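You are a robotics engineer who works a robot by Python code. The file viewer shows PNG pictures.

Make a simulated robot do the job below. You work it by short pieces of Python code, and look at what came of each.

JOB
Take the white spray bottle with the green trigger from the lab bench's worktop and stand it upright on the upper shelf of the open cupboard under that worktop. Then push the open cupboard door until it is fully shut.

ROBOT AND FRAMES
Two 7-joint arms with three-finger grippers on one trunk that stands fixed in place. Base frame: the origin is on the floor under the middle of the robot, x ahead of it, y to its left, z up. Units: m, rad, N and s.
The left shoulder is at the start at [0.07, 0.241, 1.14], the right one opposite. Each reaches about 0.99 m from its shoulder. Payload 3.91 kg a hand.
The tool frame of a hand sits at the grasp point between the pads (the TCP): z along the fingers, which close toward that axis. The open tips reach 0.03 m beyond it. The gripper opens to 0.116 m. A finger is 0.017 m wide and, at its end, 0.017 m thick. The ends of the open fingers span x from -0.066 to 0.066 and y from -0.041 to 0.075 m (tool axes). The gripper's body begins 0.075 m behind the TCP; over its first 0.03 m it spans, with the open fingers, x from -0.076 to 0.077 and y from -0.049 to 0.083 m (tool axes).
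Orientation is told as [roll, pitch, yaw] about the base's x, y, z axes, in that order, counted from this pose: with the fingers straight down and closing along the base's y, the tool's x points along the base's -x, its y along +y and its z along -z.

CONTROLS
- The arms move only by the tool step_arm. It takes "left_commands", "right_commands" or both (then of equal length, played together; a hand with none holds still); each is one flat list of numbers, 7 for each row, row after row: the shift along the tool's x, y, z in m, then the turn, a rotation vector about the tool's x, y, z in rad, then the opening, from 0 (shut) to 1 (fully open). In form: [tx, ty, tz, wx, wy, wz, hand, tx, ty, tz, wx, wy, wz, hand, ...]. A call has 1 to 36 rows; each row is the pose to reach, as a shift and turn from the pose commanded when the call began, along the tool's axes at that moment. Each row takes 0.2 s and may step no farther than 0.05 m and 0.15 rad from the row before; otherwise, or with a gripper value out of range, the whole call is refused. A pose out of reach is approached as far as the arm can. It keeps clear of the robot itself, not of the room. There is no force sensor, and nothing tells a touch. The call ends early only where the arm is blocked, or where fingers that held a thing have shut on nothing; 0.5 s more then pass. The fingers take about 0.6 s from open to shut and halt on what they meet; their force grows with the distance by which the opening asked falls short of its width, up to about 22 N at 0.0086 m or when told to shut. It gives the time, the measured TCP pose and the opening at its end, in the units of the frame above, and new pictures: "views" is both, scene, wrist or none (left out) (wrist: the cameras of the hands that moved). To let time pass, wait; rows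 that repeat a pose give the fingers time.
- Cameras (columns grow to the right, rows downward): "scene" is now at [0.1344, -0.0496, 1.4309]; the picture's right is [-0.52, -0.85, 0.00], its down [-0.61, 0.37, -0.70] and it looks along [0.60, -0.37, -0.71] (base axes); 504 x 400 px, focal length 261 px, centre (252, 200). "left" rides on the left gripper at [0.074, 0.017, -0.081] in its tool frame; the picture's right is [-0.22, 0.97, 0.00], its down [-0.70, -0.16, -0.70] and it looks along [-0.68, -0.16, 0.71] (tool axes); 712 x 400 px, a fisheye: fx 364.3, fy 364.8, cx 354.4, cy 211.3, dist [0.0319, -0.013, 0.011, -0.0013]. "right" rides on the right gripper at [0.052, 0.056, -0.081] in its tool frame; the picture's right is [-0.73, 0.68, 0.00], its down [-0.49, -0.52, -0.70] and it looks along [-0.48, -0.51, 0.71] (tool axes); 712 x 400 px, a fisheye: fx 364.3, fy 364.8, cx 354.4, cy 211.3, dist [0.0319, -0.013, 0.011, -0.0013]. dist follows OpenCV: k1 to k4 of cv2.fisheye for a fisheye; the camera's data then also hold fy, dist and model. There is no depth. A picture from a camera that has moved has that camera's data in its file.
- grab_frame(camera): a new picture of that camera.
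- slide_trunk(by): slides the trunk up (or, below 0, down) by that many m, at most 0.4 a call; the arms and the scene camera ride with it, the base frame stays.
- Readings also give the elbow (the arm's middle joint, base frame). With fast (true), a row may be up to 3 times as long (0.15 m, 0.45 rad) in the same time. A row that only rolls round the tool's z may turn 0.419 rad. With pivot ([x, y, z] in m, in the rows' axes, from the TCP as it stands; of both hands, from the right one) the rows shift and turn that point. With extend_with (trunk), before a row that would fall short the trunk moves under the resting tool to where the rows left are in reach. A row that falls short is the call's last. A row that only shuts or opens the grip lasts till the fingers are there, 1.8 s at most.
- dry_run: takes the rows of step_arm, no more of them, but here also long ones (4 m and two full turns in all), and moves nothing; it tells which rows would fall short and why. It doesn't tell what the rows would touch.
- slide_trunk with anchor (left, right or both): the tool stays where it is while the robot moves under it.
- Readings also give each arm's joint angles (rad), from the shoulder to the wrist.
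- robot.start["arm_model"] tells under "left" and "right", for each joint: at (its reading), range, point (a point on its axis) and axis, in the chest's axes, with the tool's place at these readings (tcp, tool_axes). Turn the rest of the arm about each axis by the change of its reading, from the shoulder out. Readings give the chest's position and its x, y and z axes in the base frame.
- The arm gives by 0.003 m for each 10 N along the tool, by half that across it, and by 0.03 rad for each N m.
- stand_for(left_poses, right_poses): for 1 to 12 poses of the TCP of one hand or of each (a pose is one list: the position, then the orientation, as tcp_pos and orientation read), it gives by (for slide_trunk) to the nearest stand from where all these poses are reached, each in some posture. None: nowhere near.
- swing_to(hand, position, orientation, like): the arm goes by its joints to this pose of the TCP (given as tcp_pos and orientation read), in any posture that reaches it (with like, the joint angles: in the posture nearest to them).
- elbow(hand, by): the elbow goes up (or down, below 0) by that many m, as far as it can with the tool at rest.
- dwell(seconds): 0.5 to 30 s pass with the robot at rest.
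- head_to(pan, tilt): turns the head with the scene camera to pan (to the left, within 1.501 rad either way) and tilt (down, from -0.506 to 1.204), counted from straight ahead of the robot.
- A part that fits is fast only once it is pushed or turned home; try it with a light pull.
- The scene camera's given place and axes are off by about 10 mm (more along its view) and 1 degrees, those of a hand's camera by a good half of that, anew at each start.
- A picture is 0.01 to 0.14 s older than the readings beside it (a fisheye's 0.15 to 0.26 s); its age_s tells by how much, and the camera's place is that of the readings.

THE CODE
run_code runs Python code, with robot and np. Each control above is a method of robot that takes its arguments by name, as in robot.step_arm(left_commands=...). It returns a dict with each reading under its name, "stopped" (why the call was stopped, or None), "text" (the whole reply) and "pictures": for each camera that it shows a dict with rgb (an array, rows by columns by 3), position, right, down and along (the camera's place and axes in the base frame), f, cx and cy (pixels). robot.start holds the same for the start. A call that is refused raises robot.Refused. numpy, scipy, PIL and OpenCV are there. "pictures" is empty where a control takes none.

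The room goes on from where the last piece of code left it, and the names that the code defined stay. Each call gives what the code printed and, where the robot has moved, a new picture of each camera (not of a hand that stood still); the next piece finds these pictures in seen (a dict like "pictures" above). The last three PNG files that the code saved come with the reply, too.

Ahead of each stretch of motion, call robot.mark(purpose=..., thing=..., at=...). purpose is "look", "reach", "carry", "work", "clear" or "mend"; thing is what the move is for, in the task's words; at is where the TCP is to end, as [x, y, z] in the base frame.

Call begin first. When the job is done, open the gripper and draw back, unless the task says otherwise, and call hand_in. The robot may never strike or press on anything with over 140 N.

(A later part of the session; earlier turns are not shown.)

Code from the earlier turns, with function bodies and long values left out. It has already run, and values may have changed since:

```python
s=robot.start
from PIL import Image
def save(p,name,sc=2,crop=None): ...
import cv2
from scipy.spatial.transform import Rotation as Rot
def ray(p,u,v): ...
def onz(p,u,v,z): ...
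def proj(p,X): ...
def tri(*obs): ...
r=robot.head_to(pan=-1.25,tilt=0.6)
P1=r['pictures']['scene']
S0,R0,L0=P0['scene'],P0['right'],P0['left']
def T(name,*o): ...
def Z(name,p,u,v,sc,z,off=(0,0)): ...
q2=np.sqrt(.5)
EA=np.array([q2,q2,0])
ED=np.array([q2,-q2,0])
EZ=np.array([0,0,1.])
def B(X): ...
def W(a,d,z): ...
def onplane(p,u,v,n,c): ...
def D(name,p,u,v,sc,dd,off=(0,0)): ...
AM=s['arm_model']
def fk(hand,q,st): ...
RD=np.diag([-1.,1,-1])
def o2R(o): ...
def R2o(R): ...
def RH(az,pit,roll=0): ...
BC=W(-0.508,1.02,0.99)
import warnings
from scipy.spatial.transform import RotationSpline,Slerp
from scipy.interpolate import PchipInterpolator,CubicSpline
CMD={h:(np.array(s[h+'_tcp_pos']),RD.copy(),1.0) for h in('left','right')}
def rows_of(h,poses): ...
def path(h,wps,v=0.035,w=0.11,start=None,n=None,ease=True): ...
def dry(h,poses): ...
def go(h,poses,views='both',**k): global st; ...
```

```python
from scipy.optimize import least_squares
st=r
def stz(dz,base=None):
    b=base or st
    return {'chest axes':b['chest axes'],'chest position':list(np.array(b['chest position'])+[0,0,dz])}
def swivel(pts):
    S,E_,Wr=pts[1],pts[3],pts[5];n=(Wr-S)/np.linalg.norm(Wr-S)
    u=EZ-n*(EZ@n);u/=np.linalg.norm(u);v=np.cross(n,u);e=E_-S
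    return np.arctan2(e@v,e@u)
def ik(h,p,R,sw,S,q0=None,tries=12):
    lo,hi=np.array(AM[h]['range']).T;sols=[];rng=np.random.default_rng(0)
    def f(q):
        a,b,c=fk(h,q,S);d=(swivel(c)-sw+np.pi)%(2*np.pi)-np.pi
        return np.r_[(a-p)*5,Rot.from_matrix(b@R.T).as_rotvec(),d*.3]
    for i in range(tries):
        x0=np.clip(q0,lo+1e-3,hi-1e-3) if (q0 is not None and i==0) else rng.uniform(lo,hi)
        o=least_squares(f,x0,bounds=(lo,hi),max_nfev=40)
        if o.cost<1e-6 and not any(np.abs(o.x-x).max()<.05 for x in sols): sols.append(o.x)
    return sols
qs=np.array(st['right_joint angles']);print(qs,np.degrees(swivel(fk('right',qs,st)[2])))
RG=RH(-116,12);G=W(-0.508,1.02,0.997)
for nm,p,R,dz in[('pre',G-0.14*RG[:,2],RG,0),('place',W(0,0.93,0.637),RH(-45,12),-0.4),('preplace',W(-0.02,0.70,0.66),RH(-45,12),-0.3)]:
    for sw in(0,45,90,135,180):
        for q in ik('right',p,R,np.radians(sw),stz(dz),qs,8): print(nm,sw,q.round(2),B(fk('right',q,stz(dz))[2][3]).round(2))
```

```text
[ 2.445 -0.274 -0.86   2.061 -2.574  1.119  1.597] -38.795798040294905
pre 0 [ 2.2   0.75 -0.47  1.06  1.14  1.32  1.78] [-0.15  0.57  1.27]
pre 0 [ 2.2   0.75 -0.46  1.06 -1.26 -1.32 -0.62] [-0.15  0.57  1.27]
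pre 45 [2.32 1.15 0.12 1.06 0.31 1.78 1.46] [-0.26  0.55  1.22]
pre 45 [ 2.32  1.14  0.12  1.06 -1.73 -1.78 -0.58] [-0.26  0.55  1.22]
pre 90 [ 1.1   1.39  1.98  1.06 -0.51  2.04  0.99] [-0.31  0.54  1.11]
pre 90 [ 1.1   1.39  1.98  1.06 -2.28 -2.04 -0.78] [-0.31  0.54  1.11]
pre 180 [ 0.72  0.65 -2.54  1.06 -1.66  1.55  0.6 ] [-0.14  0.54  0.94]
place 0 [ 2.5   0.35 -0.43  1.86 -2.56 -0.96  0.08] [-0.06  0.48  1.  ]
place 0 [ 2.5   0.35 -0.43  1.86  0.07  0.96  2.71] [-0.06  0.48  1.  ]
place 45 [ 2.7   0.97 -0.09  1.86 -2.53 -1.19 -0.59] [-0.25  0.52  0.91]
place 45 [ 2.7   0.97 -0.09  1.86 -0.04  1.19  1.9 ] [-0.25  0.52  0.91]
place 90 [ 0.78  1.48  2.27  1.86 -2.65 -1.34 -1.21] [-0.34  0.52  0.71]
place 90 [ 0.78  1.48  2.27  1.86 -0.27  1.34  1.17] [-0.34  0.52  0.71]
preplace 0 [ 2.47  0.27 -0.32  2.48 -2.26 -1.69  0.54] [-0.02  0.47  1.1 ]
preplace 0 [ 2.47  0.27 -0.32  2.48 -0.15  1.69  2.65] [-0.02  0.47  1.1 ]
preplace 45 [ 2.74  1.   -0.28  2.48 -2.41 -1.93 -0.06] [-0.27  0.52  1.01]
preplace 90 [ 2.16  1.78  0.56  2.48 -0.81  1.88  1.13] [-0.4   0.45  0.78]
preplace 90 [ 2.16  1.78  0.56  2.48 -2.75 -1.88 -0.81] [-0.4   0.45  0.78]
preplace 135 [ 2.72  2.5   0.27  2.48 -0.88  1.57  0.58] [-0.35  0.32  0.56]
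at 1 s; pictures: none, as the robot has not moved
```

```python
def handpts(p,R,g=1.0,h='right'):
    rr=0.0085+0.058*g;pts=[]
    for an in(90,210,330):
        c=np.array([np.cos(np.radians(an)),np.sin(np.radians(an)),0])
        pts+=[c*(rr+.0085)+[0,0,.03],c*.085+[0,0,-.075],c*.085+[0,0,-.11]]
    pts.append(np.array([.062,.066,-.081]) if h=='right' else np.array([.088,.02,-.081]))
    return p+np.array(pts)@R.T
for back,zz,sw in[(0.14,0,55),(0.18,0.02,55)]:
  pp=G-back*RG[:,2]+[0,0,zz]
  for qe in ik('right',pp,RG,np.radians(sw),st,qs,10):
    print(back,qe.round(2))
    for t in np.linspace(0,1,11):
        p,R,pts=fk('right',qs+(qe-qs)*t,st);H=handpts(p,R);l=H[H[:,2].argmin()]
        u=(pp-CMD['right'][0]);u/=np.linalg.norm(u);e=p-CMD['right'][0];dev=np.linalg.norm(e-u*(e@u))
        print('  ',round(t,1),B(p).round(3),'low',B(l).round(3),'elb',B(pts[3]).round(2),'dev',round(dev,3))
```

```text
0.14 [2.27 1.23 0.32 1.06 0.12 1.86 1.36]
   0.0 [-0.011  0.65   0.971] low [-0.083  0.631  0.941] elb [0.11 0.34 1.4 ] dev 0.004
   0.1 [0.081 0.677 0.948] low [0.027 0.648 0.896] elb [0.08 0.39 1.4 ] dev 0.079
   0.2 [0.166 0.713 0.96 ] low [0.14  0.674 0.894] elb [0.05 0.43 1.4 ] dev 0.16
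   0.3 [0.227 0.762 1.003] low [0.235 0.718 0.935] elb [0.01 0.47 1.38] dev 0.242
   0.4 [0.247 0.827 1.066] low [0.19  0.745 1.01 ] elb [-0.03  0.5   1.37] dev 0.317
   0.5 [0.215 0.9   1.132] low [0.176 0.789 1.057] elb [-0.07  0.52  1.35] dev 0.371
   0.6 [0.132 0.97  1.181] low [0.048 0.949 1.072] elb [-0.11  0.54  1.32] dev 0.387
   0.7 [0.009 1.022 1.197] low [-0.018  0.978  1.067] elb [-0.15  0.56  1.29] dev 0.352
   0.8 [-0.134  1.042  1.172] low [-0.096  0.993  1.048] elb [-0.2   0.56  1.26] dev 0.266
   0.9 [-0.271  1.025  1.111] low [-0.175  0.992  1.016] elb [-0.24  0.56  1.23] dev 0.141
   1.0 [-0.379  0.975  1.026] low [-0.381  1.016  0.956] elb [-0.28  0.55  1.2 ] dev 0.0
0.14 [ 2.27  1.23  0.32  1.06 -1.84 -1.86 -0.6 ]
   0.0 [-0.011  0.65   0.971] low [-0.083  0.631  0.941] elb [0.11 0.34 1.4 ] dev 0.004
   0.1 [0.004 0.713 0.936] low [0.035 0.65  0.897] elb [0.08 0.39 1.4 ] dev 0.065
   0.2 [0.026 0.777 0.911] low [0.037 0.715 0.86 ] elb [0.05 0.43 1.4 ] dev 0.132
   0.3 [0.047 0.84  0.902] low [0.042 0.789 0.839] elb [0.01 0.47 1.38] dev 0.193
   0.4 [0.056 0.901 0.91 ] low [0.039 0.867 0.839] elb [-0.03  0.5   1.37] dev 0.241
   0.5 [0.043 0.958 0.931] low [0.014 0.94  0.858] elb [-0.07  0.52  1.35] dev 0.269
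   0.6 [0.001 1.005 0.96 ] low [-0.04   0.996  0.891] elb [-0.11  0.54  1.32] dev 0.274
   0.7 [-0.069  1.035  0.989] low [-0.123  1.026  0.929] elb [-0.15  0.56  1.29] dev 0.248
   0.8 [-0.163  1.042  1.011] low [-0.226  1.02   0.965] elb [-0.2   0.56  1.26] dev 0.192
   0.9 [-0.27   1.022  1.023] low [-0.25   1.076  0.967] elb [-0.24  0.56  1.23] dev 0.107
   1.0 [-0.379  0.975  1.026] low [-0.381  1.016  0.956] elb [-0.28  0.55  1.2 ] dev 0.0
0.18 [2.39 1.19 0.23 1.16 0.1  1.98 1.3 ]
   0.0 [-0.011  0.65   0.971] low [-0.083  0.631  0.941] elb [0.11 0.34 1.4 ] dev 0.004
   0.1 [0.079 0.676 0.954] low [0.026 0.646 0.902] elb [0.08 0.38 1.41] dev 0.077
   0.2 [0.162 0.71  0.972] low [0.137 0.672 0.906] elb [0.05 0.42 1.4 ] dev 0.16
   0.3 [0.22  0.758 1.022] low [0.23  0.716 0.954] elb [0.01 0.46 1.4 ] dev 0.244
   0.4 [0.238 0.82  1.091] low [0.183 0.74  1.032] elb [-0.03  0.49  1.38] dev 0.319
   0.5 [0.206 0.889 1.161] low [0.168 0.781 1.081] elb [-0.07  0.51  1.36] dev 0.37
   0.6 [0.124 0.953 1.213] low [0.043 0.938 1.102] elb [-0.11  0.53  1.34] dev 0.381
   0.7 [0.006 1.001 1.231] low [-0.018  0.965  1.099] elb [-0.16  0.54  1.32] dev 0.342
   0.8 [-0.127  1.02   1.206] low [-0.087  0.978  1.079] elb [-0.2   0.55  1.29] dev 0.254
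   0.9 [-0.25   1.006  1.142] low [-0.154  0.977  1.046] elb [-0.24  0.55  1.26] dev 0.132
   1.0 [-0.342  0.963  1.054] low [-0.344  1.003  0.985] elb [-0.27  0.55  1.22] dev 0.0
0.18 [ 2.39  1.19  0.23  1.16 -1.74 -1.98 -0.54]
   0.0 [-0.011  0.65   0.971] low [-0.083  0.631  0.941] elb [0.11 0.34 1.4 ] dev 0.004
   0.1 [0.    0.715 0.941] low [0.033 0.653 0.902] elb [0.08 0.38 1.41] dev 0.061
   0.2 [0.018 0.78  0.924] low [0.031 0.72  0.871] elb [0.05 0.42 1.4 ] dev 0.125
   0.3 [0.033 0.844 0.921] low [0.031 0.795 0.856] elb [0.01 0.46 1.4 ] dev 0.181
   0.4 [0.038 0.903 0.934] low [0.022 0.871 0.861] elb [-0.03  0.49  1.38] dev 0.223
   0.5 [0.022 0.956 0.959] low [-0.005  0.939  0.885] elb [-0.07  0.51  1.36] dev 0.246
   0.6 [-0.018  0.996  0.989] low [-0.058  0.987  0.92 ] elb [-0.11  0.53  1.34] dev 0.246
   0.7 [-0.081  1.019  1.018] low [-0.134  1.008  0.958] elb [-0.16  0.54  1.32] dev 0.219
   0.8 [-0.161  1.021  1.039] low [-0.223  0.997  0.993] elb [-0.2   0.55  1.29] dev 0.166
   0.9 [-0.251  1.002  1.051] low [-0.233  1.057  0.995] elb [-0.24  0.55  1.26] dev 0.09
   1.0 [-0.342  0.963  1.054] low [-0.344  1.003  0.985] elb [-0.27  0.55  1.22] dev 0.0
at 1 s; pictures: none, as the robot has not moved
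```

```python
def sl(A,Bm,t): return Slerp([0,1],Rot.from_matrix([A,Bm]))(t).as_matrix()
pre=G-0.14*RG[:,2]+[0,0,0.005]
ps=path('right',[(W(-0.17,0.78,1.055),sl(RD,RG,.55),1),(pre,RG,1)])
for p,R,g in ps:
    H=handpts(p,R);l=H[H[:,2].argmin()];print(B(p).round(3),'low',B(l).round(3),'maxd',(H@ED).max().round(3),'wrist',B(p-.225*R[:,2]).round(3))
o=dry('right',ps);print({k:v for k,v in o.items() if k!='pictures'})
```

```text
[-0.015  0.657  0.974] low [0.036 0.603 0.943] maxd 0.74 wrist [-0.008  0.659  1.199]
[-0.026  0.665  0.985] low [0.021 0.608 0.952] maxd 0.747 wrist [-0.005  0.669  1.209]
[-0.043  0.677  1.   ] low [-0.021  0.745  0.964] maxd 0.759 wrist [-0.002  0.683  1.222]
[-0.06   0.689  1.014] low [-0.037  0.756  0.974] maxd 0.77 wrist [0.    0.698 1.231]
[-0.078  0.703  1.026] low [-0.055  0.768  0.983] maxd 0.782 wrist [0.001 0.712 1.237]
[-0.097  0.718  1.037] low [-0.074  0.78   0.99 ] maxd 0.793 wrist [0.001 0.725 1.239]
[-0.116  0.734  1.045] low [-0.094  0.794  0.995] maxd 0.805 wrist [-0.     0.739  1.238]
[-0.136  0.75   1.051] low [-0.115  0.808  0.998] maxd 0.817 wrist [-0.004  0.752  1.233]
[-0.156  0.768  1.054] low [-0.137  0.823  0.999] maxd 0.829 wrist [-0.009  0.765  1.224]
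[-0.177  0.786  1.055] low [-0.159  0.839  0.997] maxd 0.842 wrist [-0.016  0.778  1.212]
[-0.199  0.806  1.055] low [-0.183  0.857  0.994] maxd 0.857 wrist [-0.027  0.792  1.2  ]
[-0.222  0.827  1.054] low [-0.208  0.876  0.992] maxd 0.876 wrist [-0.04   0.806  1.186]
[-0.245  0.848  1.053] low [-0.234  0.896  0.989] maxd 0.896 wrist [-0.056  0.821  1.172]
[-0.27   0.871  1.052] low [-0.261  0.918  0.986] maxd 0.918 wrist [-0.074  0.836  1.156]
[-0.296  0.896  1.049] low [-0.289  0.94   0.982] maxd 0.94 wrist [-0.095  0.852  1.139]
[-0.322  0.921  1.045] low [-0.319  0.964  0.976] maxd 0.965 wrist [-0.117  0.868  1.121]
[-0.349  0.947  1.039] low [-0.349  0.989  0.97 ] maxd 0.994 wrist [-0.142  0.885  1.101]
[-0.369  0.966  1.034] low [-0.37   1.007  0.964] maxd 1.014 wrist [-0.161  0.897  1.086]
[-0.379  0.975  1.031] low [-0.381  1.016  0.961] maxd 1.025 wrist [-0.17   0.904  1.078]
{'stopped': None, 'text': 'every row is in reach', 'every row is in reach': ''}
at 1 s; pictures: scene
```

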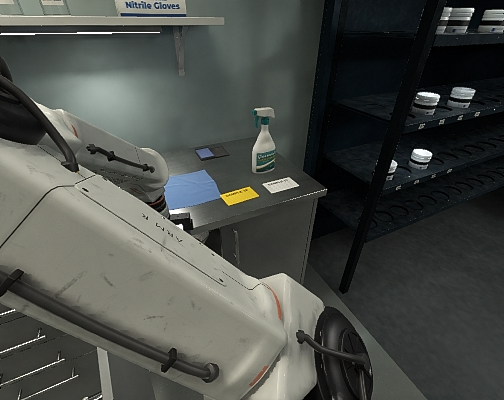

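```python
robot.mark(purpose="reach",thing="white spray bottle",at=[float(x) for x in G])
go('right',ps)
A1=dict(st['pictures'])
save(A1['scene'],'a.png',3);save(A1['right'],'b.png',2)
```

```text
clock: 6.4
left_tcp_pos: [0.6467, -0.0768, 0.9705]
left_orientation: [0.003, 0.002, -0.001]
left_width: 0.116
left_joint angles: [2.236, -0.145, 0.668, 1.243, -0.119, -1.311, 1.141]
left_elbow: [0.3691, 0.1678, 1.3444]
right_tcp_pos: [0.4215, -0.9568, 1.0312]
right_orientation: [0.008, 1.359, 1.127]
right_width: 0.1161
right_joint angles: [1.234, 0.318, -1.827, 1.101, -2.435, 0.902, 0.866]
right_elbow: [0.3919, -0.3891, 1.0356]
right joints allow a turn about the tool's z of: [2.269, -4.014]
trunk travel left (down, up): [-0.677, 0.163]
chest position: [0.0052, -0.0022, 1.1396]
chest axes: [[1.0, 0.0, -0.0045], [0.0, 1.0, 0.0024], [0.0045, -0.0024, 1.0]]
head pan, tilt: [-1.25, 0.599]
stopped None err [-0.0006  0.0006  0.0001] [0.0028 0.0005 0.0022]
at 6 s; pictures: scene, right, a.png, b.png
```

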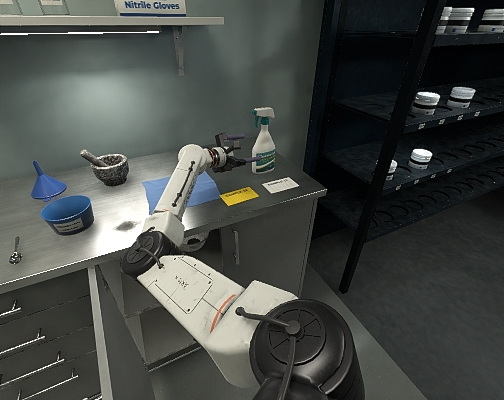

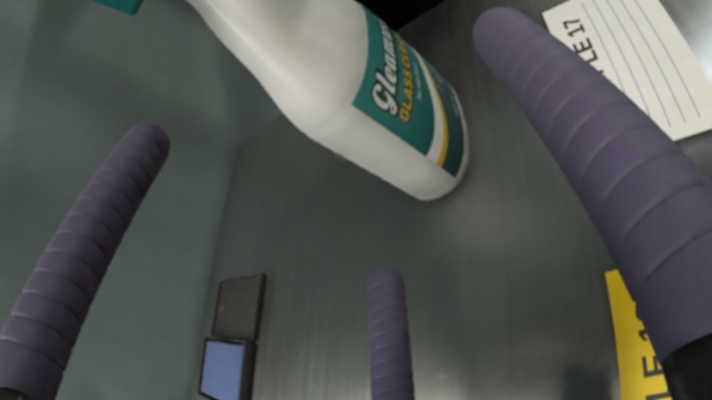

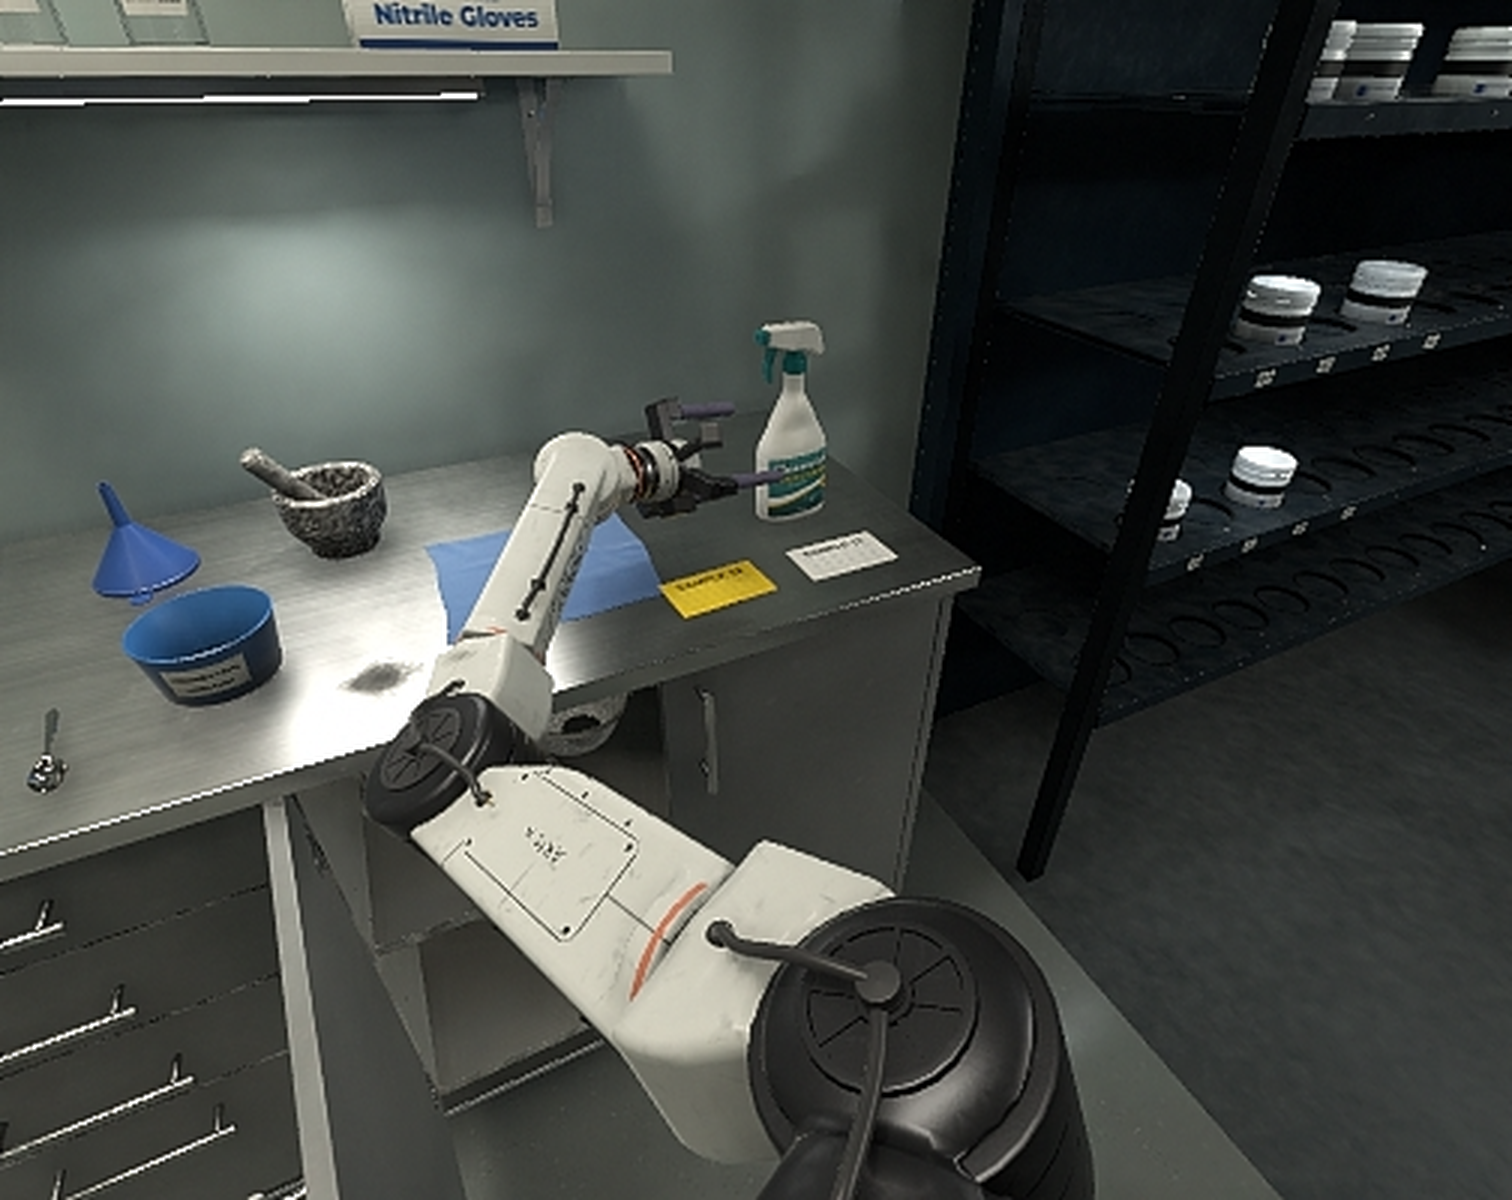

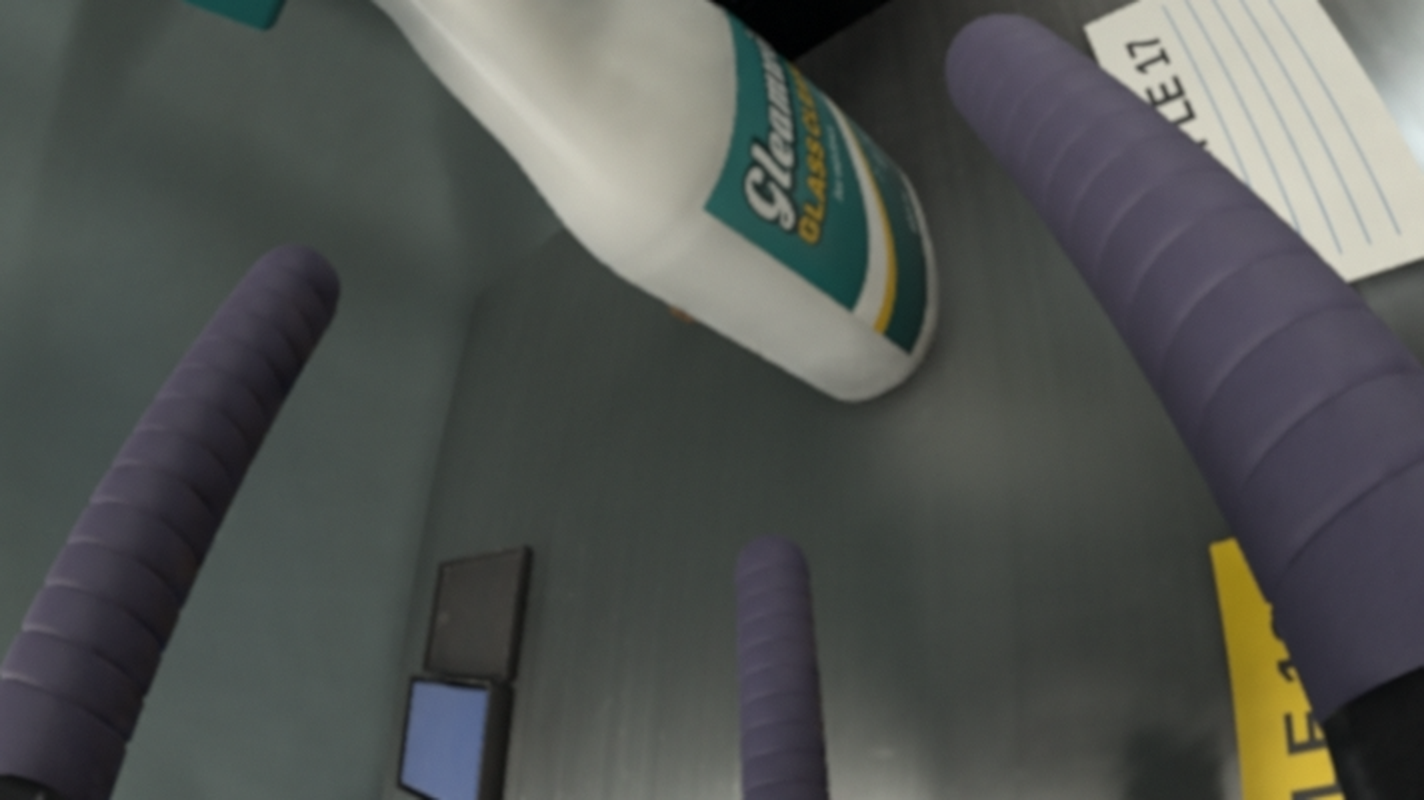

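```python
S1,R1=A1['scene'],A1['right']
fr=[robot.grab_frame(camera='scene')['pictures']['scene']['rgb'].astype(float) for i in range(4)]
S1=dict(S1);S1['rgb']=np.mean(fr,0).astype(np.uint8)
save(S1,'a.png',10,(200,100,340,215))
save(S1,'b.png',6,(0,170,250,400))
print(B(T('stamp',(R0,150,775,2),(R1,682,314,2))))
tips=np.array([[0,.0665,.0215],[.0576,-.0333,.0215],[-.0576,-.0333,.0215]])
pose1=(np.array(st['right_tcp_pos']),o2R(st['right_orientation']))
X=pose1[0]+tips@pose1[1].T
print(proj(R1,X)*2,(proj(S1,X)+.5-[200,100])*10)
save(P1,'c.png',10,(185,130,340,215))
```

```text
stamp [ 0.4251 -1.1373  0.9294] [0.0047, 0.0047]
[-0.5037  1.1048  0.9294]
[[1009.9688   78.1481]
 [ 341.1108  273.8109]
 [ 786.9634  545.5817]] [[565.0724 588.6596]
 [400.0937 365.7408]
 [363.4203 650.2072]]
at 6 s; pictures: a.png, b.png, c.png
```

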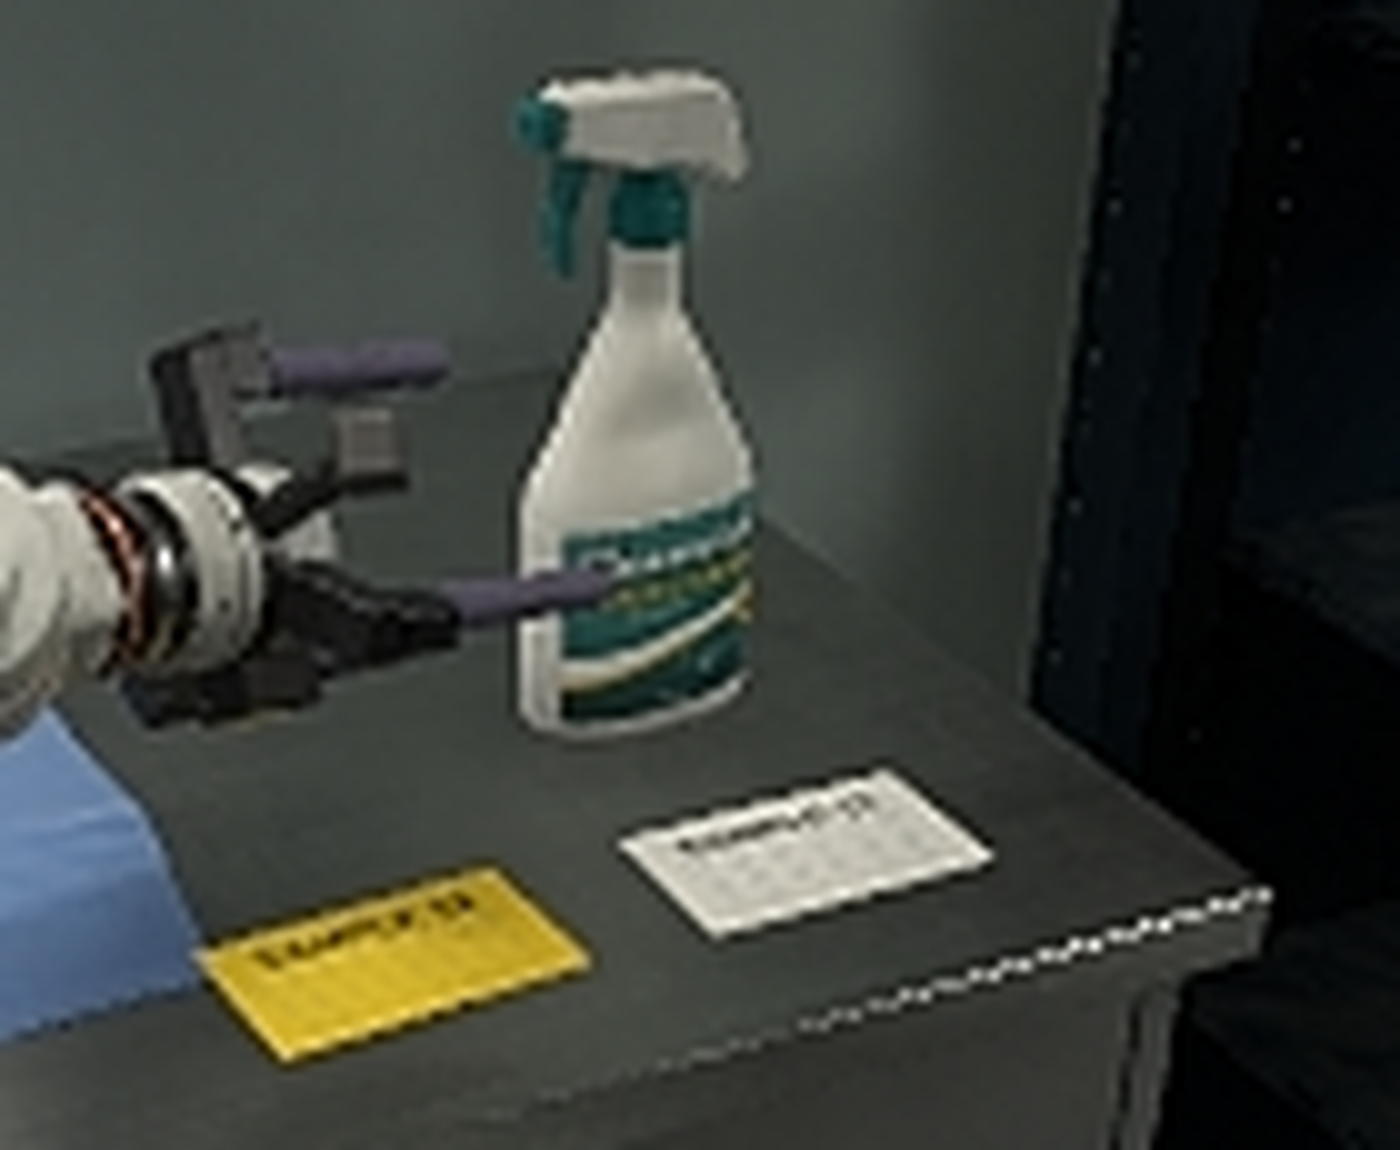

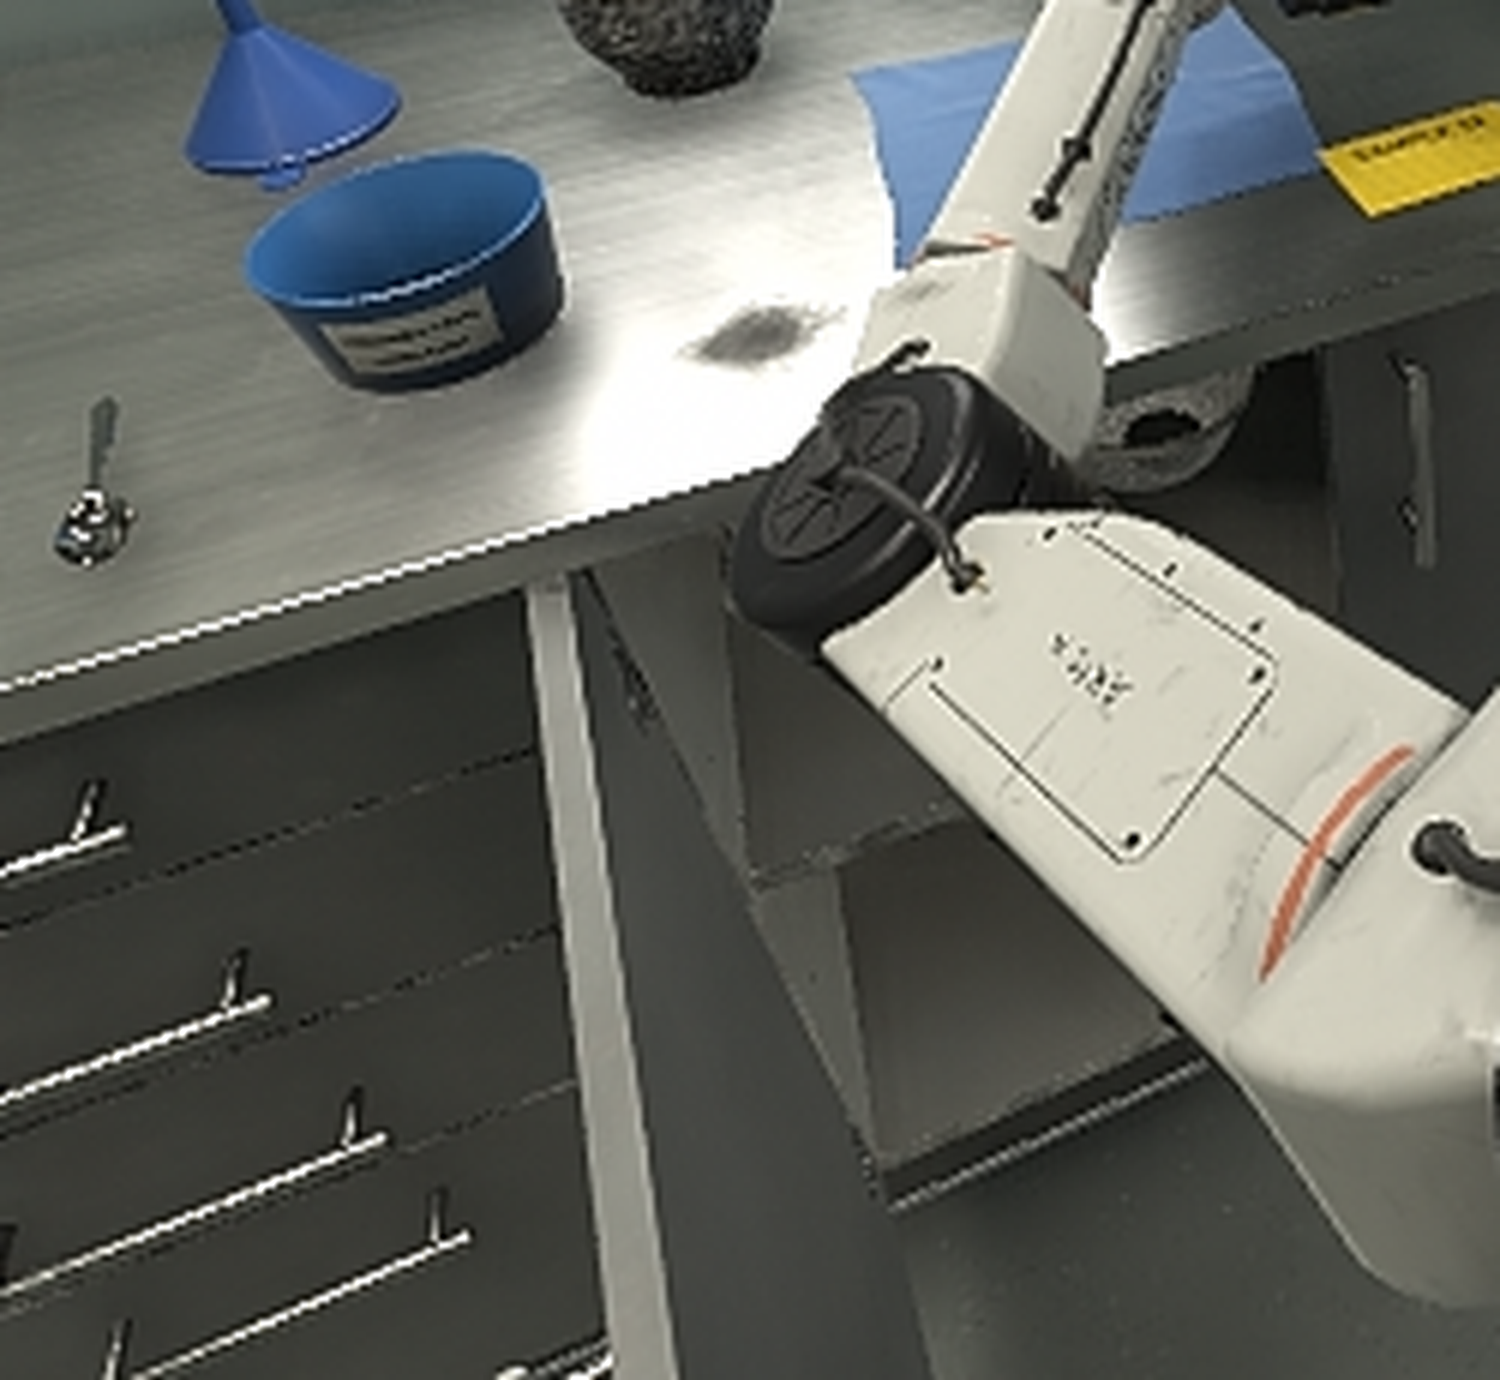

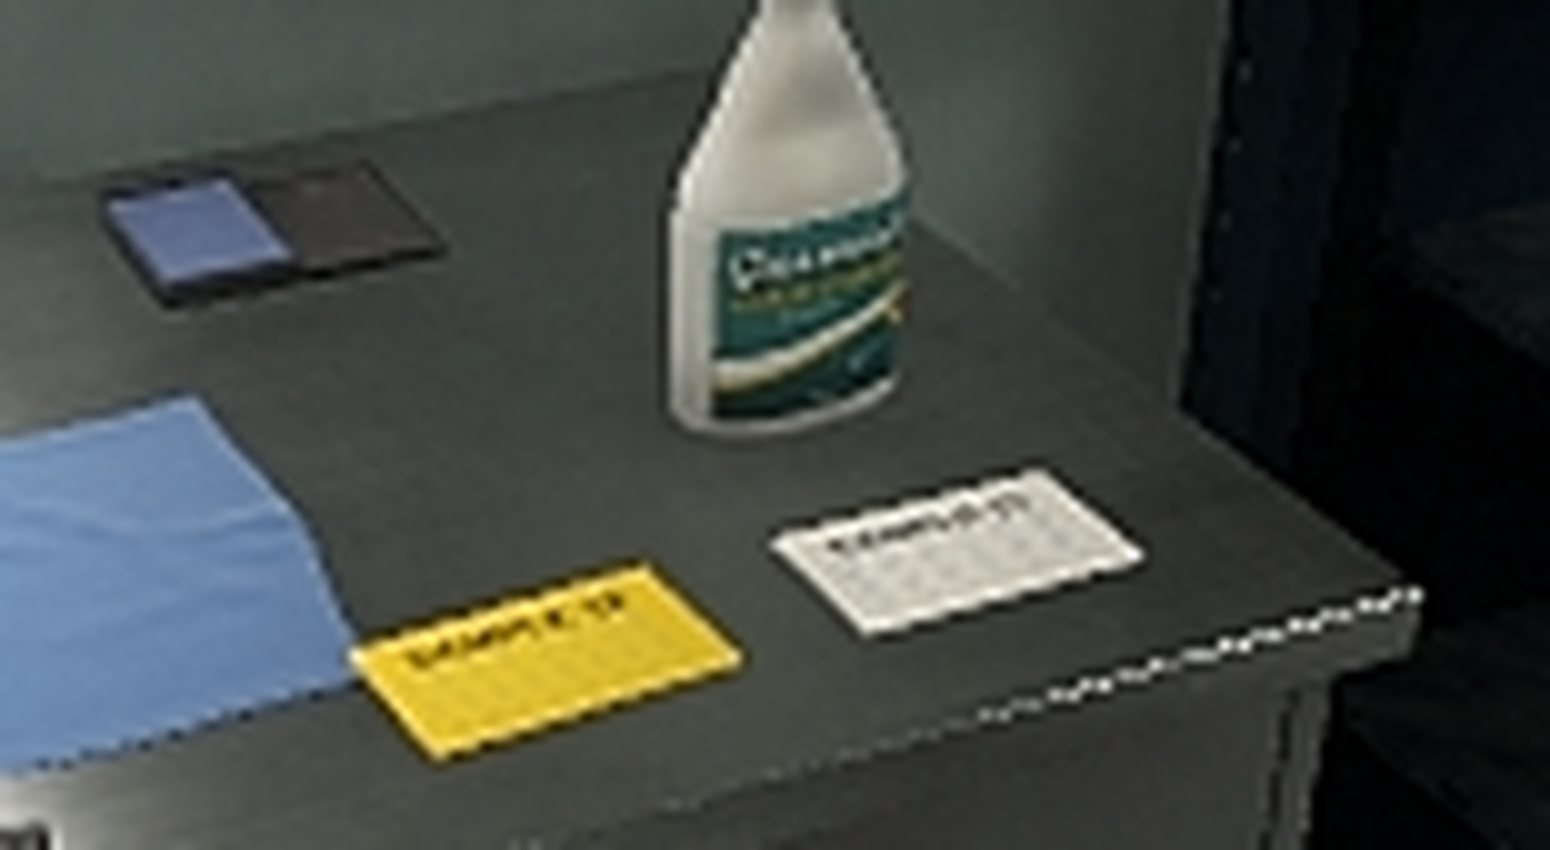

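```python
def o_(p,cam,sc,off=(0,0)): return lambda u,v,sg=1.0:(p,cam,off[0]+u/sc,off[1]+v/sc,sg*(0.5 if cam=='scene' else 1.0))
s1a=o_(S1,'scene',10,(200,100));s1b=o_(S1,'scene',6,(0,170));p1c=o_(P1,'scene',10,(185,130))
s0a=o_(S0,'scene',10,(440,80));s03=o_(S0,'scene',3);s06=o_(S0,'scene',6,(200,150))
r0=o_(R0,'right',2);r1=o_(R1,'right',2);l0=o_(L0,'left',2)
OBS={'wBL':[s1a(618,842),s0a(257,902),r1(1347,283,3)],'wBR':[s1a(888,768),r1(1085,26)],
'yBR':[s1a(497,864),r1(1210,543),s03(1331,494)],'yBL':[s1a(192,957),r0(268,712)],'yFL':[s1a(285,1065),r0(188,642)],'yFR':[s1a(595,965),s03(1365,546)],
'labTL':[s1a(563,538),r1(705,208),s0a(415,500)],'labBL':[s1a(559,722),r1(910,354),s0a(248,732)],
'trig':[s1a(567,275,2),r1(268,27,4)],'inkFR':[p1c(450,250),r1(531,546)],'inkBR':[p1c(368,160),r1(439,563)],
'padBR':[p1c(228,178),r1(415,682)],'padFR':[p1c(294,258),r1(488,688)],'padBL':[p1c(108,200),r1(402,782)],
'coal':[s1b(760,335,2),r0(908,697,2)],'bTL':[s1b(317,325),r0(1247,770)],'bTR':[s1b(484,287),r0(1136,795)],'bBR':[s1b(500,337),r0(1118,733)],'bBL':[s1b(355,376),r0(1218,712),l0(124,686,2)],
'h1':[s1b(125,830),s06(77,188),l0(396,492)],'h2':[s1b(270,999),s06(101,350),l0(458,330)],'h3':[s1b(386,1137),s06(120,488),l0(503,227)],'h4':[s1b(469,1236),s06(133,583),l0(532,165)],
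'shelf':[s1b(750,878,2),s06(398,465,2),r0(940,207,2)],'bottom':[s1b(880,1165,2),s06(380,720,2),r0(868,63,2)]}
FLAT=['wBL','wBR','yBR','yBL','yFL','yFR','coal']
XL=np.array(s['left_tcp_pos'])+tips@o2R(s['left_orientation']).T
print(proj(L0,XL)*2,proj(S0,XL)*3)
KNOWN=[(X[0],r1(1003,68,4)),(X[1],r1(296,288,4)),(X[2],r1(772,570,4)),(X[0],s1a(602,587)),(X[1],s1a(432,361)),
(XL[0],l0(1040,292,4)),(XL[1],l0(372,108,4)),(XL[2],l0(605,555,4)),(XL[0],s03(397,647,2)),(XL[1],s03(538,645,2))]
EDGE=[s06(0,44),s06(440,112),s1a(1268,892),s1a(810,1025),s1b(0,689),s1b(520,532),r0(210,569),r0(660,584),r0(1220,545),r0(10,551),l0(140,573),l0(540,717)]
CAL={c:np.zeros(6) for c in('scene','right','left')}
def fix(p,cam,cal=None):
    c=(cal or CAL)[cam];M=np.stack([p['right'],p['down'],p['along']],1);q=dict(p)
    q['position']=p['position']+M@c[:3];M2=M@Rot.from_rotvec(c[3:]).as_matrix()
    q['right'],q['down'],q['along']=M2.T;return q
def BA():
    names=list(OBS);X0=[tri(*[(p,u,v) for p,c,u,v,sg in OBS[n]])[0] for n in names]
    def f(x):
        cal={'scene':x[:6],'right':x[6:12],'left':x[12:18]};zt,de,sk=x[18:21];Xs=x[21:].reshape(-1,3);res=[]
        res+=list(x[:6]/[.007,.007,.012,.012,.012,.012])+list(x[6:12]/[.004,.004,.007,.007,.007,.007])+list(x[12:18]/[.004,.004,.007,.007,.007,.007])
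        for n,Xn in zip(names,Xs):
            for p,c,u,v,sg in OBS[n]: res+=list((proj(fix(p,c,cal),Xn)[0]-[u,v])/sg)
            if n in FLAT: res.append((Xn[2]-zt)/.0007)
        for Xn,(p,c,u,v,sg) in KNOWN: res+=list((proj(fix(p,c,cal),Xn)[0]-[u,v])/sg)
        for p,c,u,v,sg in EDGE:
            b=B(onz(fix(p,c,cal),u,v,zt-.001));res.append((b[1]-de-sk*b[0])/.002)
        return np.array(res)
    o=least_squares(f,np.r_[np.zeros(18),.91,.785,0,np.ravel(X0)],loss='soft_l1',x_scale=.01)
    x=o.x;CAL.update(scene=x[:6],right=x[6:12],left=x[12:18]);print(CAL,'zt,de,skew',x[18:21],'rms',np.sqrt(np.mean(o.fun**2)),np.abs(o.fun).max())
    PT=dict(zip(names,x[21:].reshape(-1,3)))
    for n in names: print(n,B(PT[n]))
    return PT
PT=BA()
```

```text
[[1076.1365  264.2119]
 [ 399.0141   66.1384]
 [ 625.9848  540.9883]] [[384.0849 649.264 ]
 [526.8257 646.8118]
 [482.621  564.4446]]
{'scene': array([-0.0061,  0.0013, -0.003 ,  0.0016, -0.0052, -0.0039]), 'right': array([ 0.0048, -0.0032,  0.0083,  0.0032, -0.0043,  0.0041]), 'left': array([ 0.0056, -0.0042, -0.0049, -0.0032, -0.0001, -0.0034])} zt,de,skew [0.9149 0.7736 0.0004] rms 1.5270716464650747 16.47587861475741
wBL [-0.4289  0.9023  0.9156]
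wBR [-0.5603  0.9176  0.9148]
yBR [-0.3792  0.9224  0.9149]
yBL [-0.2506  0.9096  0.9148]
yFL [-0.2541  0.8353  0.9147]
yFR [-0.3826  0.8398  0.9149]
labTL [-0.4535  1.0024  1.0065]
labBL [-0.4507  0.9999  0.9215]
trig [-0.4533  1.0209  1.1112]
inkFR [-0.4177  1.2133  0.921 ]
inkBR [-0.418   1.3223  0.9245]
padBR [-0.3438  1.3217  0.9279]
padFR [-0.346   1.2318  0.9239]
padBL [-0.2831  1.3239  0.927 ]
coal [0.0721 0.8715 0.9148]
bTL [0.2559 0.9097 0.9639]
bTR [0.1851 0.9061 0.9642]
bBR [0.1896 0.9145 0.9282]
bBL [0.2525 0.9123 0.9285]
h1 [0.3736 0.7819 0.8072]
h2 [0.3733 0.7826 0.6611]
h3 [0.3731 0.7824 0.5155]
h4 [0.3728 0.7812 0.3933]
shelf [0.178  0.8547 0.5155]
bottom [0.1765 0.8305 0.1811]
at 6 s; pictures: none, as the robot has not moved
```

```python
OBS['wBL']=OBS['wBL'][:2];PT=BA()
zt=0.915
def pz(ob,z): p,c,u,v,_=ob;return B(onz(fix(p,c),u,v,z))
print('label top edge R1');LT=[pz(r1(u,v),1.0065) for u,v in[(705,208),(722,170),(734,130),(738,90),(735,50),(726,12)]];print(np.array(LT))
print('label bottom edge');LB=[pz(r1(u,v),0.9215) for u,v in[(910,354),(922,320),(928,285),(925,245),(915,205),(900,175)]];print(np.array(LB))
print('S1 top');print(np.array([pz(s1a(u,v),1.0065) for u,v in[(563,538),(640,525),(700,510),(752,488)]]))
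import matplotlib;matplotlib.use('Agg');import matplotlib.pyplot as plt
plt.figure(figsize=(10,8))
for L in(LT,LB): L=np.array(L);plt.plot(L[:,0],L[:,1],'o-')
for ob,c in[(r1(700,325),'r'),(r1(800,378),'r'),(r1(790,62),'r'),(r1(880,150),'r'),(s1a(520,520),'g'),(s1a(518,690),'g'),(s1a(756,500),'g'),(s1a(746,660),'g'),(s1a(610,210),'c'),(s1a(690,210),'c'),(s1a(650,210),'k'),(s0a(290,580),'y'),(r0(148,748),'m'),(r0(137,795),'m')]:
    p,cam,u,v,_=ob;o,d=ray(fix(p,cam),u,v);Q=np.array([B(o+d*t) for t in(0,2)]);plt.plot(Q[:,0],Q[:,1],c,lw=.8)
t=B(PT['trig']);plt.plot(t[0],t[1],'k*')
plt.axis('equal');plt.xlim(-.6,-.4);plt.ylim(.95,1.1);plt.grid();plt.savefig('a.png')
save(R0,'b.png',8,(0,300,150,400))
```

```text
{'scene': array([-0.0068, -0.0001, -0.0029,  0.0004, -0.0047, -0.0051]), 'right': array([ 0.0047, -0.0033,  0.0085,  0.0035, -0.0031,  0.0037]), 'left': array([ 0.0056, -0.0042, -0.0045, -0.0025,  0.0003, -0.0034])} zt,de,skew [ 0.9135  0.7756 -0.0001] rms 0.6341229144105184 5.54052109645454
wBL [-0.433   0.9146  0.9135]
wBR [-0.5617  0.9177  0.9136]
yBR [-0.3796  0.9225  0.9136]
yBL [-0.2515  0.9118  0.9135]
yFL [-0.2556  0.8375  0.9133]
yFR [-0.3839  0.843   0.9135]
labTL [-0.451   0.9999  1.0085]
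labBL [-0.4497  0.9988  0.9229]
trig [-0.4535  1.0211  1.111 ]
inkFR [-0.4188  1.2168  0.9187]
inkBR [-0.4191  1.3264  0.9222]
padBR [-0.3441  1.324   0.9264]
padFR [-0.3462  1.2338  0.9225]
padBL [-0.2831  1.3256  0.9257]
coal [0.0729 0.8737 0.9134]
bTL [0.2559 0.9091 0.964 ]
bTR [0.1852 0.9057 0.9642]
bBR [0.1897 0.9138 0.9283]
bBL [0.2526 0.9118 0.9284]
h1 [0.3738 0.782  0.8068]
h2 [0.3734 0.7824 0.6606]
h3 [0.3732 0.7822 0.5149]
h4 [0.3729 0.7809 0.3925]
shelf [0.1779 0.8535 0.5168]
bottom [0.1765 0.8298 0.1811]
label top edge R1
[[-0.4536  1.0023  1.0065]
 [-0.4631  0.9975  1.0065]
 [-0.4752  0.9943  1.0065]
 [-0.4906  0.994   1.0065]
 [-0.5105  0.9966  1.0065]
 [-0.5357  1.0023  1.0065]]
label bottom edge
[[-0.4507  0.9997  0.9215]
 [-0.4611  0.9945  0.9215]
 [-0.473   0.9913  0.9215]
 [-0.4889  0.991   0.9215]
 [-0.5074  0.9932  0.9215]
 [-0.5243  0.998   0.9215]]
S1 top
[[-0.4503  1.0013  1.0065]
 [-0.4844  0.9989  1.0065]
 [-0.5139  1.0013  1.0065]
 [-0.5448  1.0114  1.0065]]
Traceback (most recent call last):
  File "code14", line 8, in <module>
    import matplotlib;matplotlib.use('Agg');import matplotlib.pyplot as plt
    ^^^^^^^^^^^^^^^^^
ModuleNotFoundError: No module named 'matplotlib'
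at 6 s; pictures: none, as the robot has not moved
```

```python
zt=0.9135
LT=[pz(r1(u,v),1.0085) for u,v in[(705,208),(722,170),(734,130),(738,90),(735,50),(726,12)]]
LB=[pz(r1(u,v),0.9225) for u,v in[(910,354),(922,320),(928,285),(925,245),(915,205),(900,175)]]
def topview(extra=None):
    im=np.full((900,1200,3),255,np.uint8)
    def px(q): return (int((-.4-q[0])*6000),int((1.1-q[1])*6000))
    for a in np.arange(-.6,-.399,.01): cv2.line(im,px((a,.9)),px((a,1.2)),(225,225,225));cv2.putText(im,'%.2f'%a,px((a,.952)),0,.4,(0,0,0))
    for d in np.arange(.95,1.101,.01): cv2.line(im,px((-.7,d)),px((-.3,d)),(225,225,225));cv2.putText(im,'%.2f'%d,px((-.401,d)),0,.4,(0,0,0))
    for L in(LT,LB):
        for q in L: cv2.circle(im,px(q),4,(0,0,255),-1)
    for ob,c in[(r1(700,325),(255,0,0)),(r1(800,378),(255,0,0)),(r1(790,62),(255,0,0)),(r1(880,150),(255,0,0)),(s1a(520,520),(0,160,0)),(s1a(518,690),(0,160,0)),(s1a(756,500),(0,160,0)),(s1a(746,660),(0,160,0)),(s1a(610,210),(0,200,200)),(s1a(690,210),(0,200,200)),(s1a(650,210),(0,0,0)),(r0(148,748),(255,0,255)),(r0(137,795),(255,0,255)),(r1(372,0),(255,150,0))]:
        p,cam,u,v,_=ob;o,d=ray(fix(p,cam),u,v);cv2.line(im,px(B(o)),px(B(o+2*d)),c)
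    cv2.circle(im,px(B(PT['trig'])),6,(0,0,0),-1)
    if extra is not None:
        for q in extra: cv2.circle(im,px(q),2,(90,90,90),-1)
    Image.fromarray(im).save('a.png')
topview()
save(R0,'b.png',8,(0,300,150,400))
```

```text
at 6 s; pictures: a.png, b.png
```

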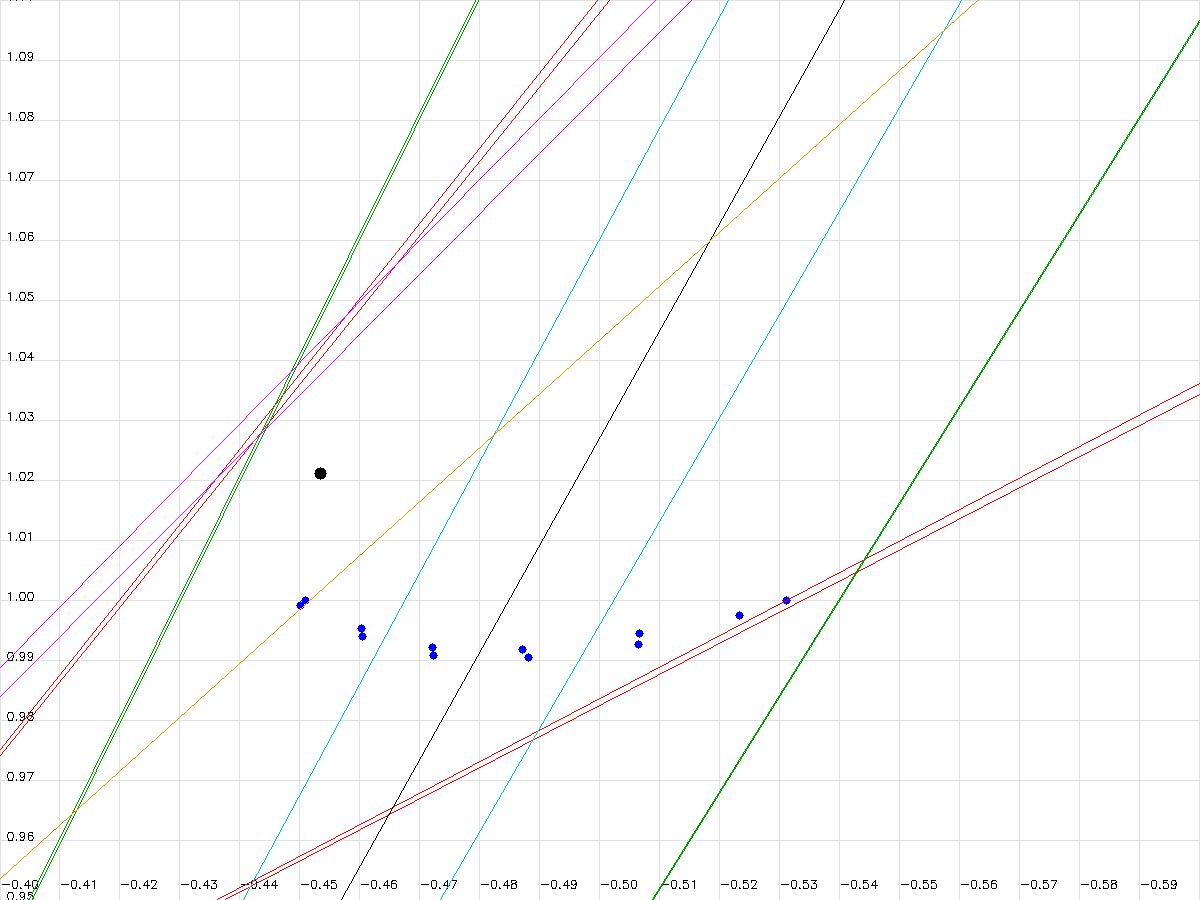

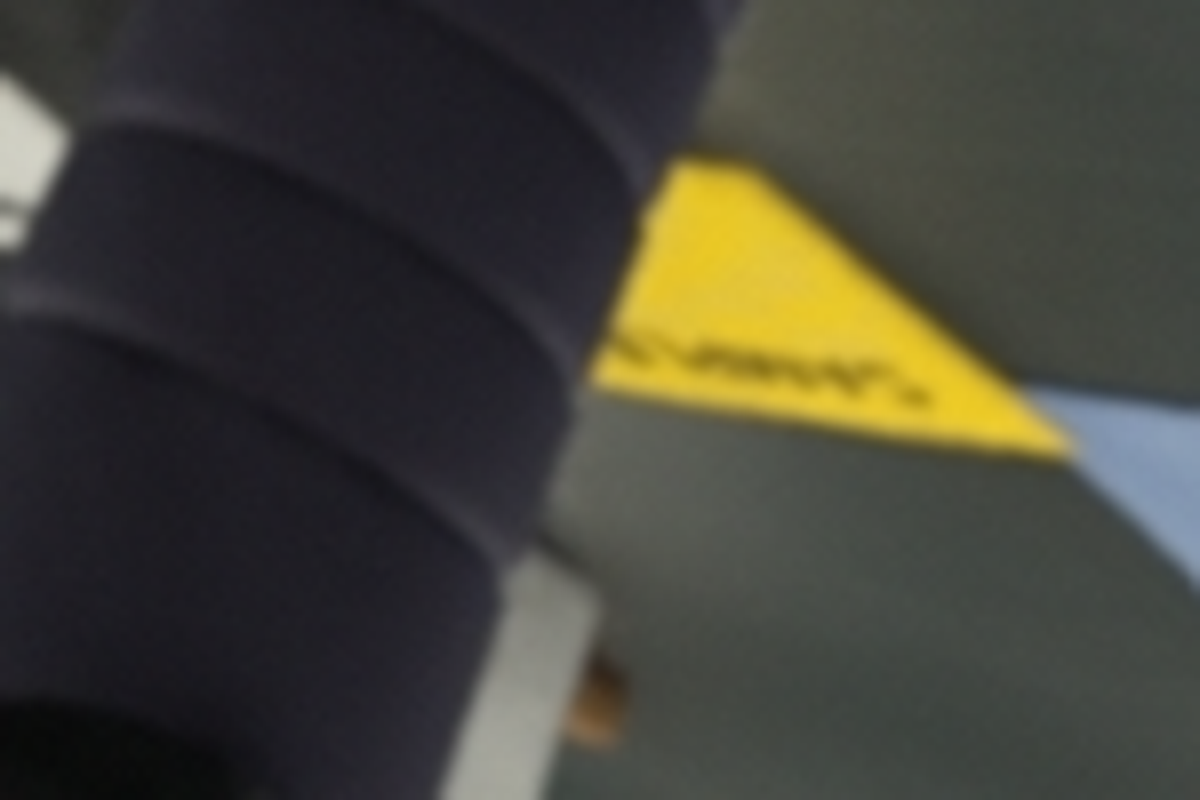

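```python
def TR(*obs):
    X,e=tri(*[(fix(p,c),u,v) for p,c,u,v,_ in obs]);return B(X),e
print(TR(r0(150,775),r1(683,313)))
BC=W(-0.495,1.020,0)
def tcp_for(R,yoff,zoff,z):
    f=R[:,2].copy();f[2]=0;f/=np.linalg.norm(f)
    return BC-yoff*R[:,1]+zoff*f+[0,0,z]
for az in(-114,-116,-117,-118):
    R=RH(az,12)
    a1=tcp_for(R,.0166,-.075,1.02);a2=tcp_for(R,.0166,0.002,1.012);a3=tcp_for(R,.013,0.004,.989)
    print(az,B(a1),B(a2),B(a3),dry('right',path('right',[(a1,R,1),(a2,R,1),(a3,R,.8)]))['text'])
print(CMD['right'][1].T@(BC+[0,0,1.0]-CMD['right'][0]))
```

```text
(array([-0.5173,  1.1184,  0.9151]), [0.0015, 0.0015])
-114 [-0.419   1.0086  1.02  ] [-0.4909  1.0362  1.012 ] [-0.4941  1.0336  0.989 ] every row is in reach
-116 [-0.4187  1.0113  1.02  ] [-0.4915  1.0363  1.012 ] [-0.4945  1.0336  0.989 ] right hand would fall short: row 7 (row 7: the arm is stretched; short by 0.007 m and 0.0 rad; another posture of the arm reaches the last pose; with extend_with the robot looks for a place from which the rows are in reach)
-117 [-0.4185  1.0126  1.02  ] [-0.4918  1.0364  1.012 ] [-0.4948  1.0336  0.989 ] right hand would fall short: row 5, 6, 7 (row 5: the arm is stretched; short by 0.01 m and 0.0 rad; the last pose is in reach with the trunk moved by -0.05 m; with extend_with the robot looks for a place from which the rows are in reach)
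-118 [-0.4184  1.0139  1.02  ] [-0.4921  1.0365  1.012 ] [-0.495   1.0336  0.989 ] right hand would fall short: row 5, 6, 7 (row 5: the arm is stretched; short by 0.02 m and 0.0 rad; the last pose is in reach with the trunk moved by -0.1 m; with extend_with the robot looks for a place from which the rows are in reach)
[-0.0045 -0.0042  0.1284]
at 6 s; pictures: scene
```

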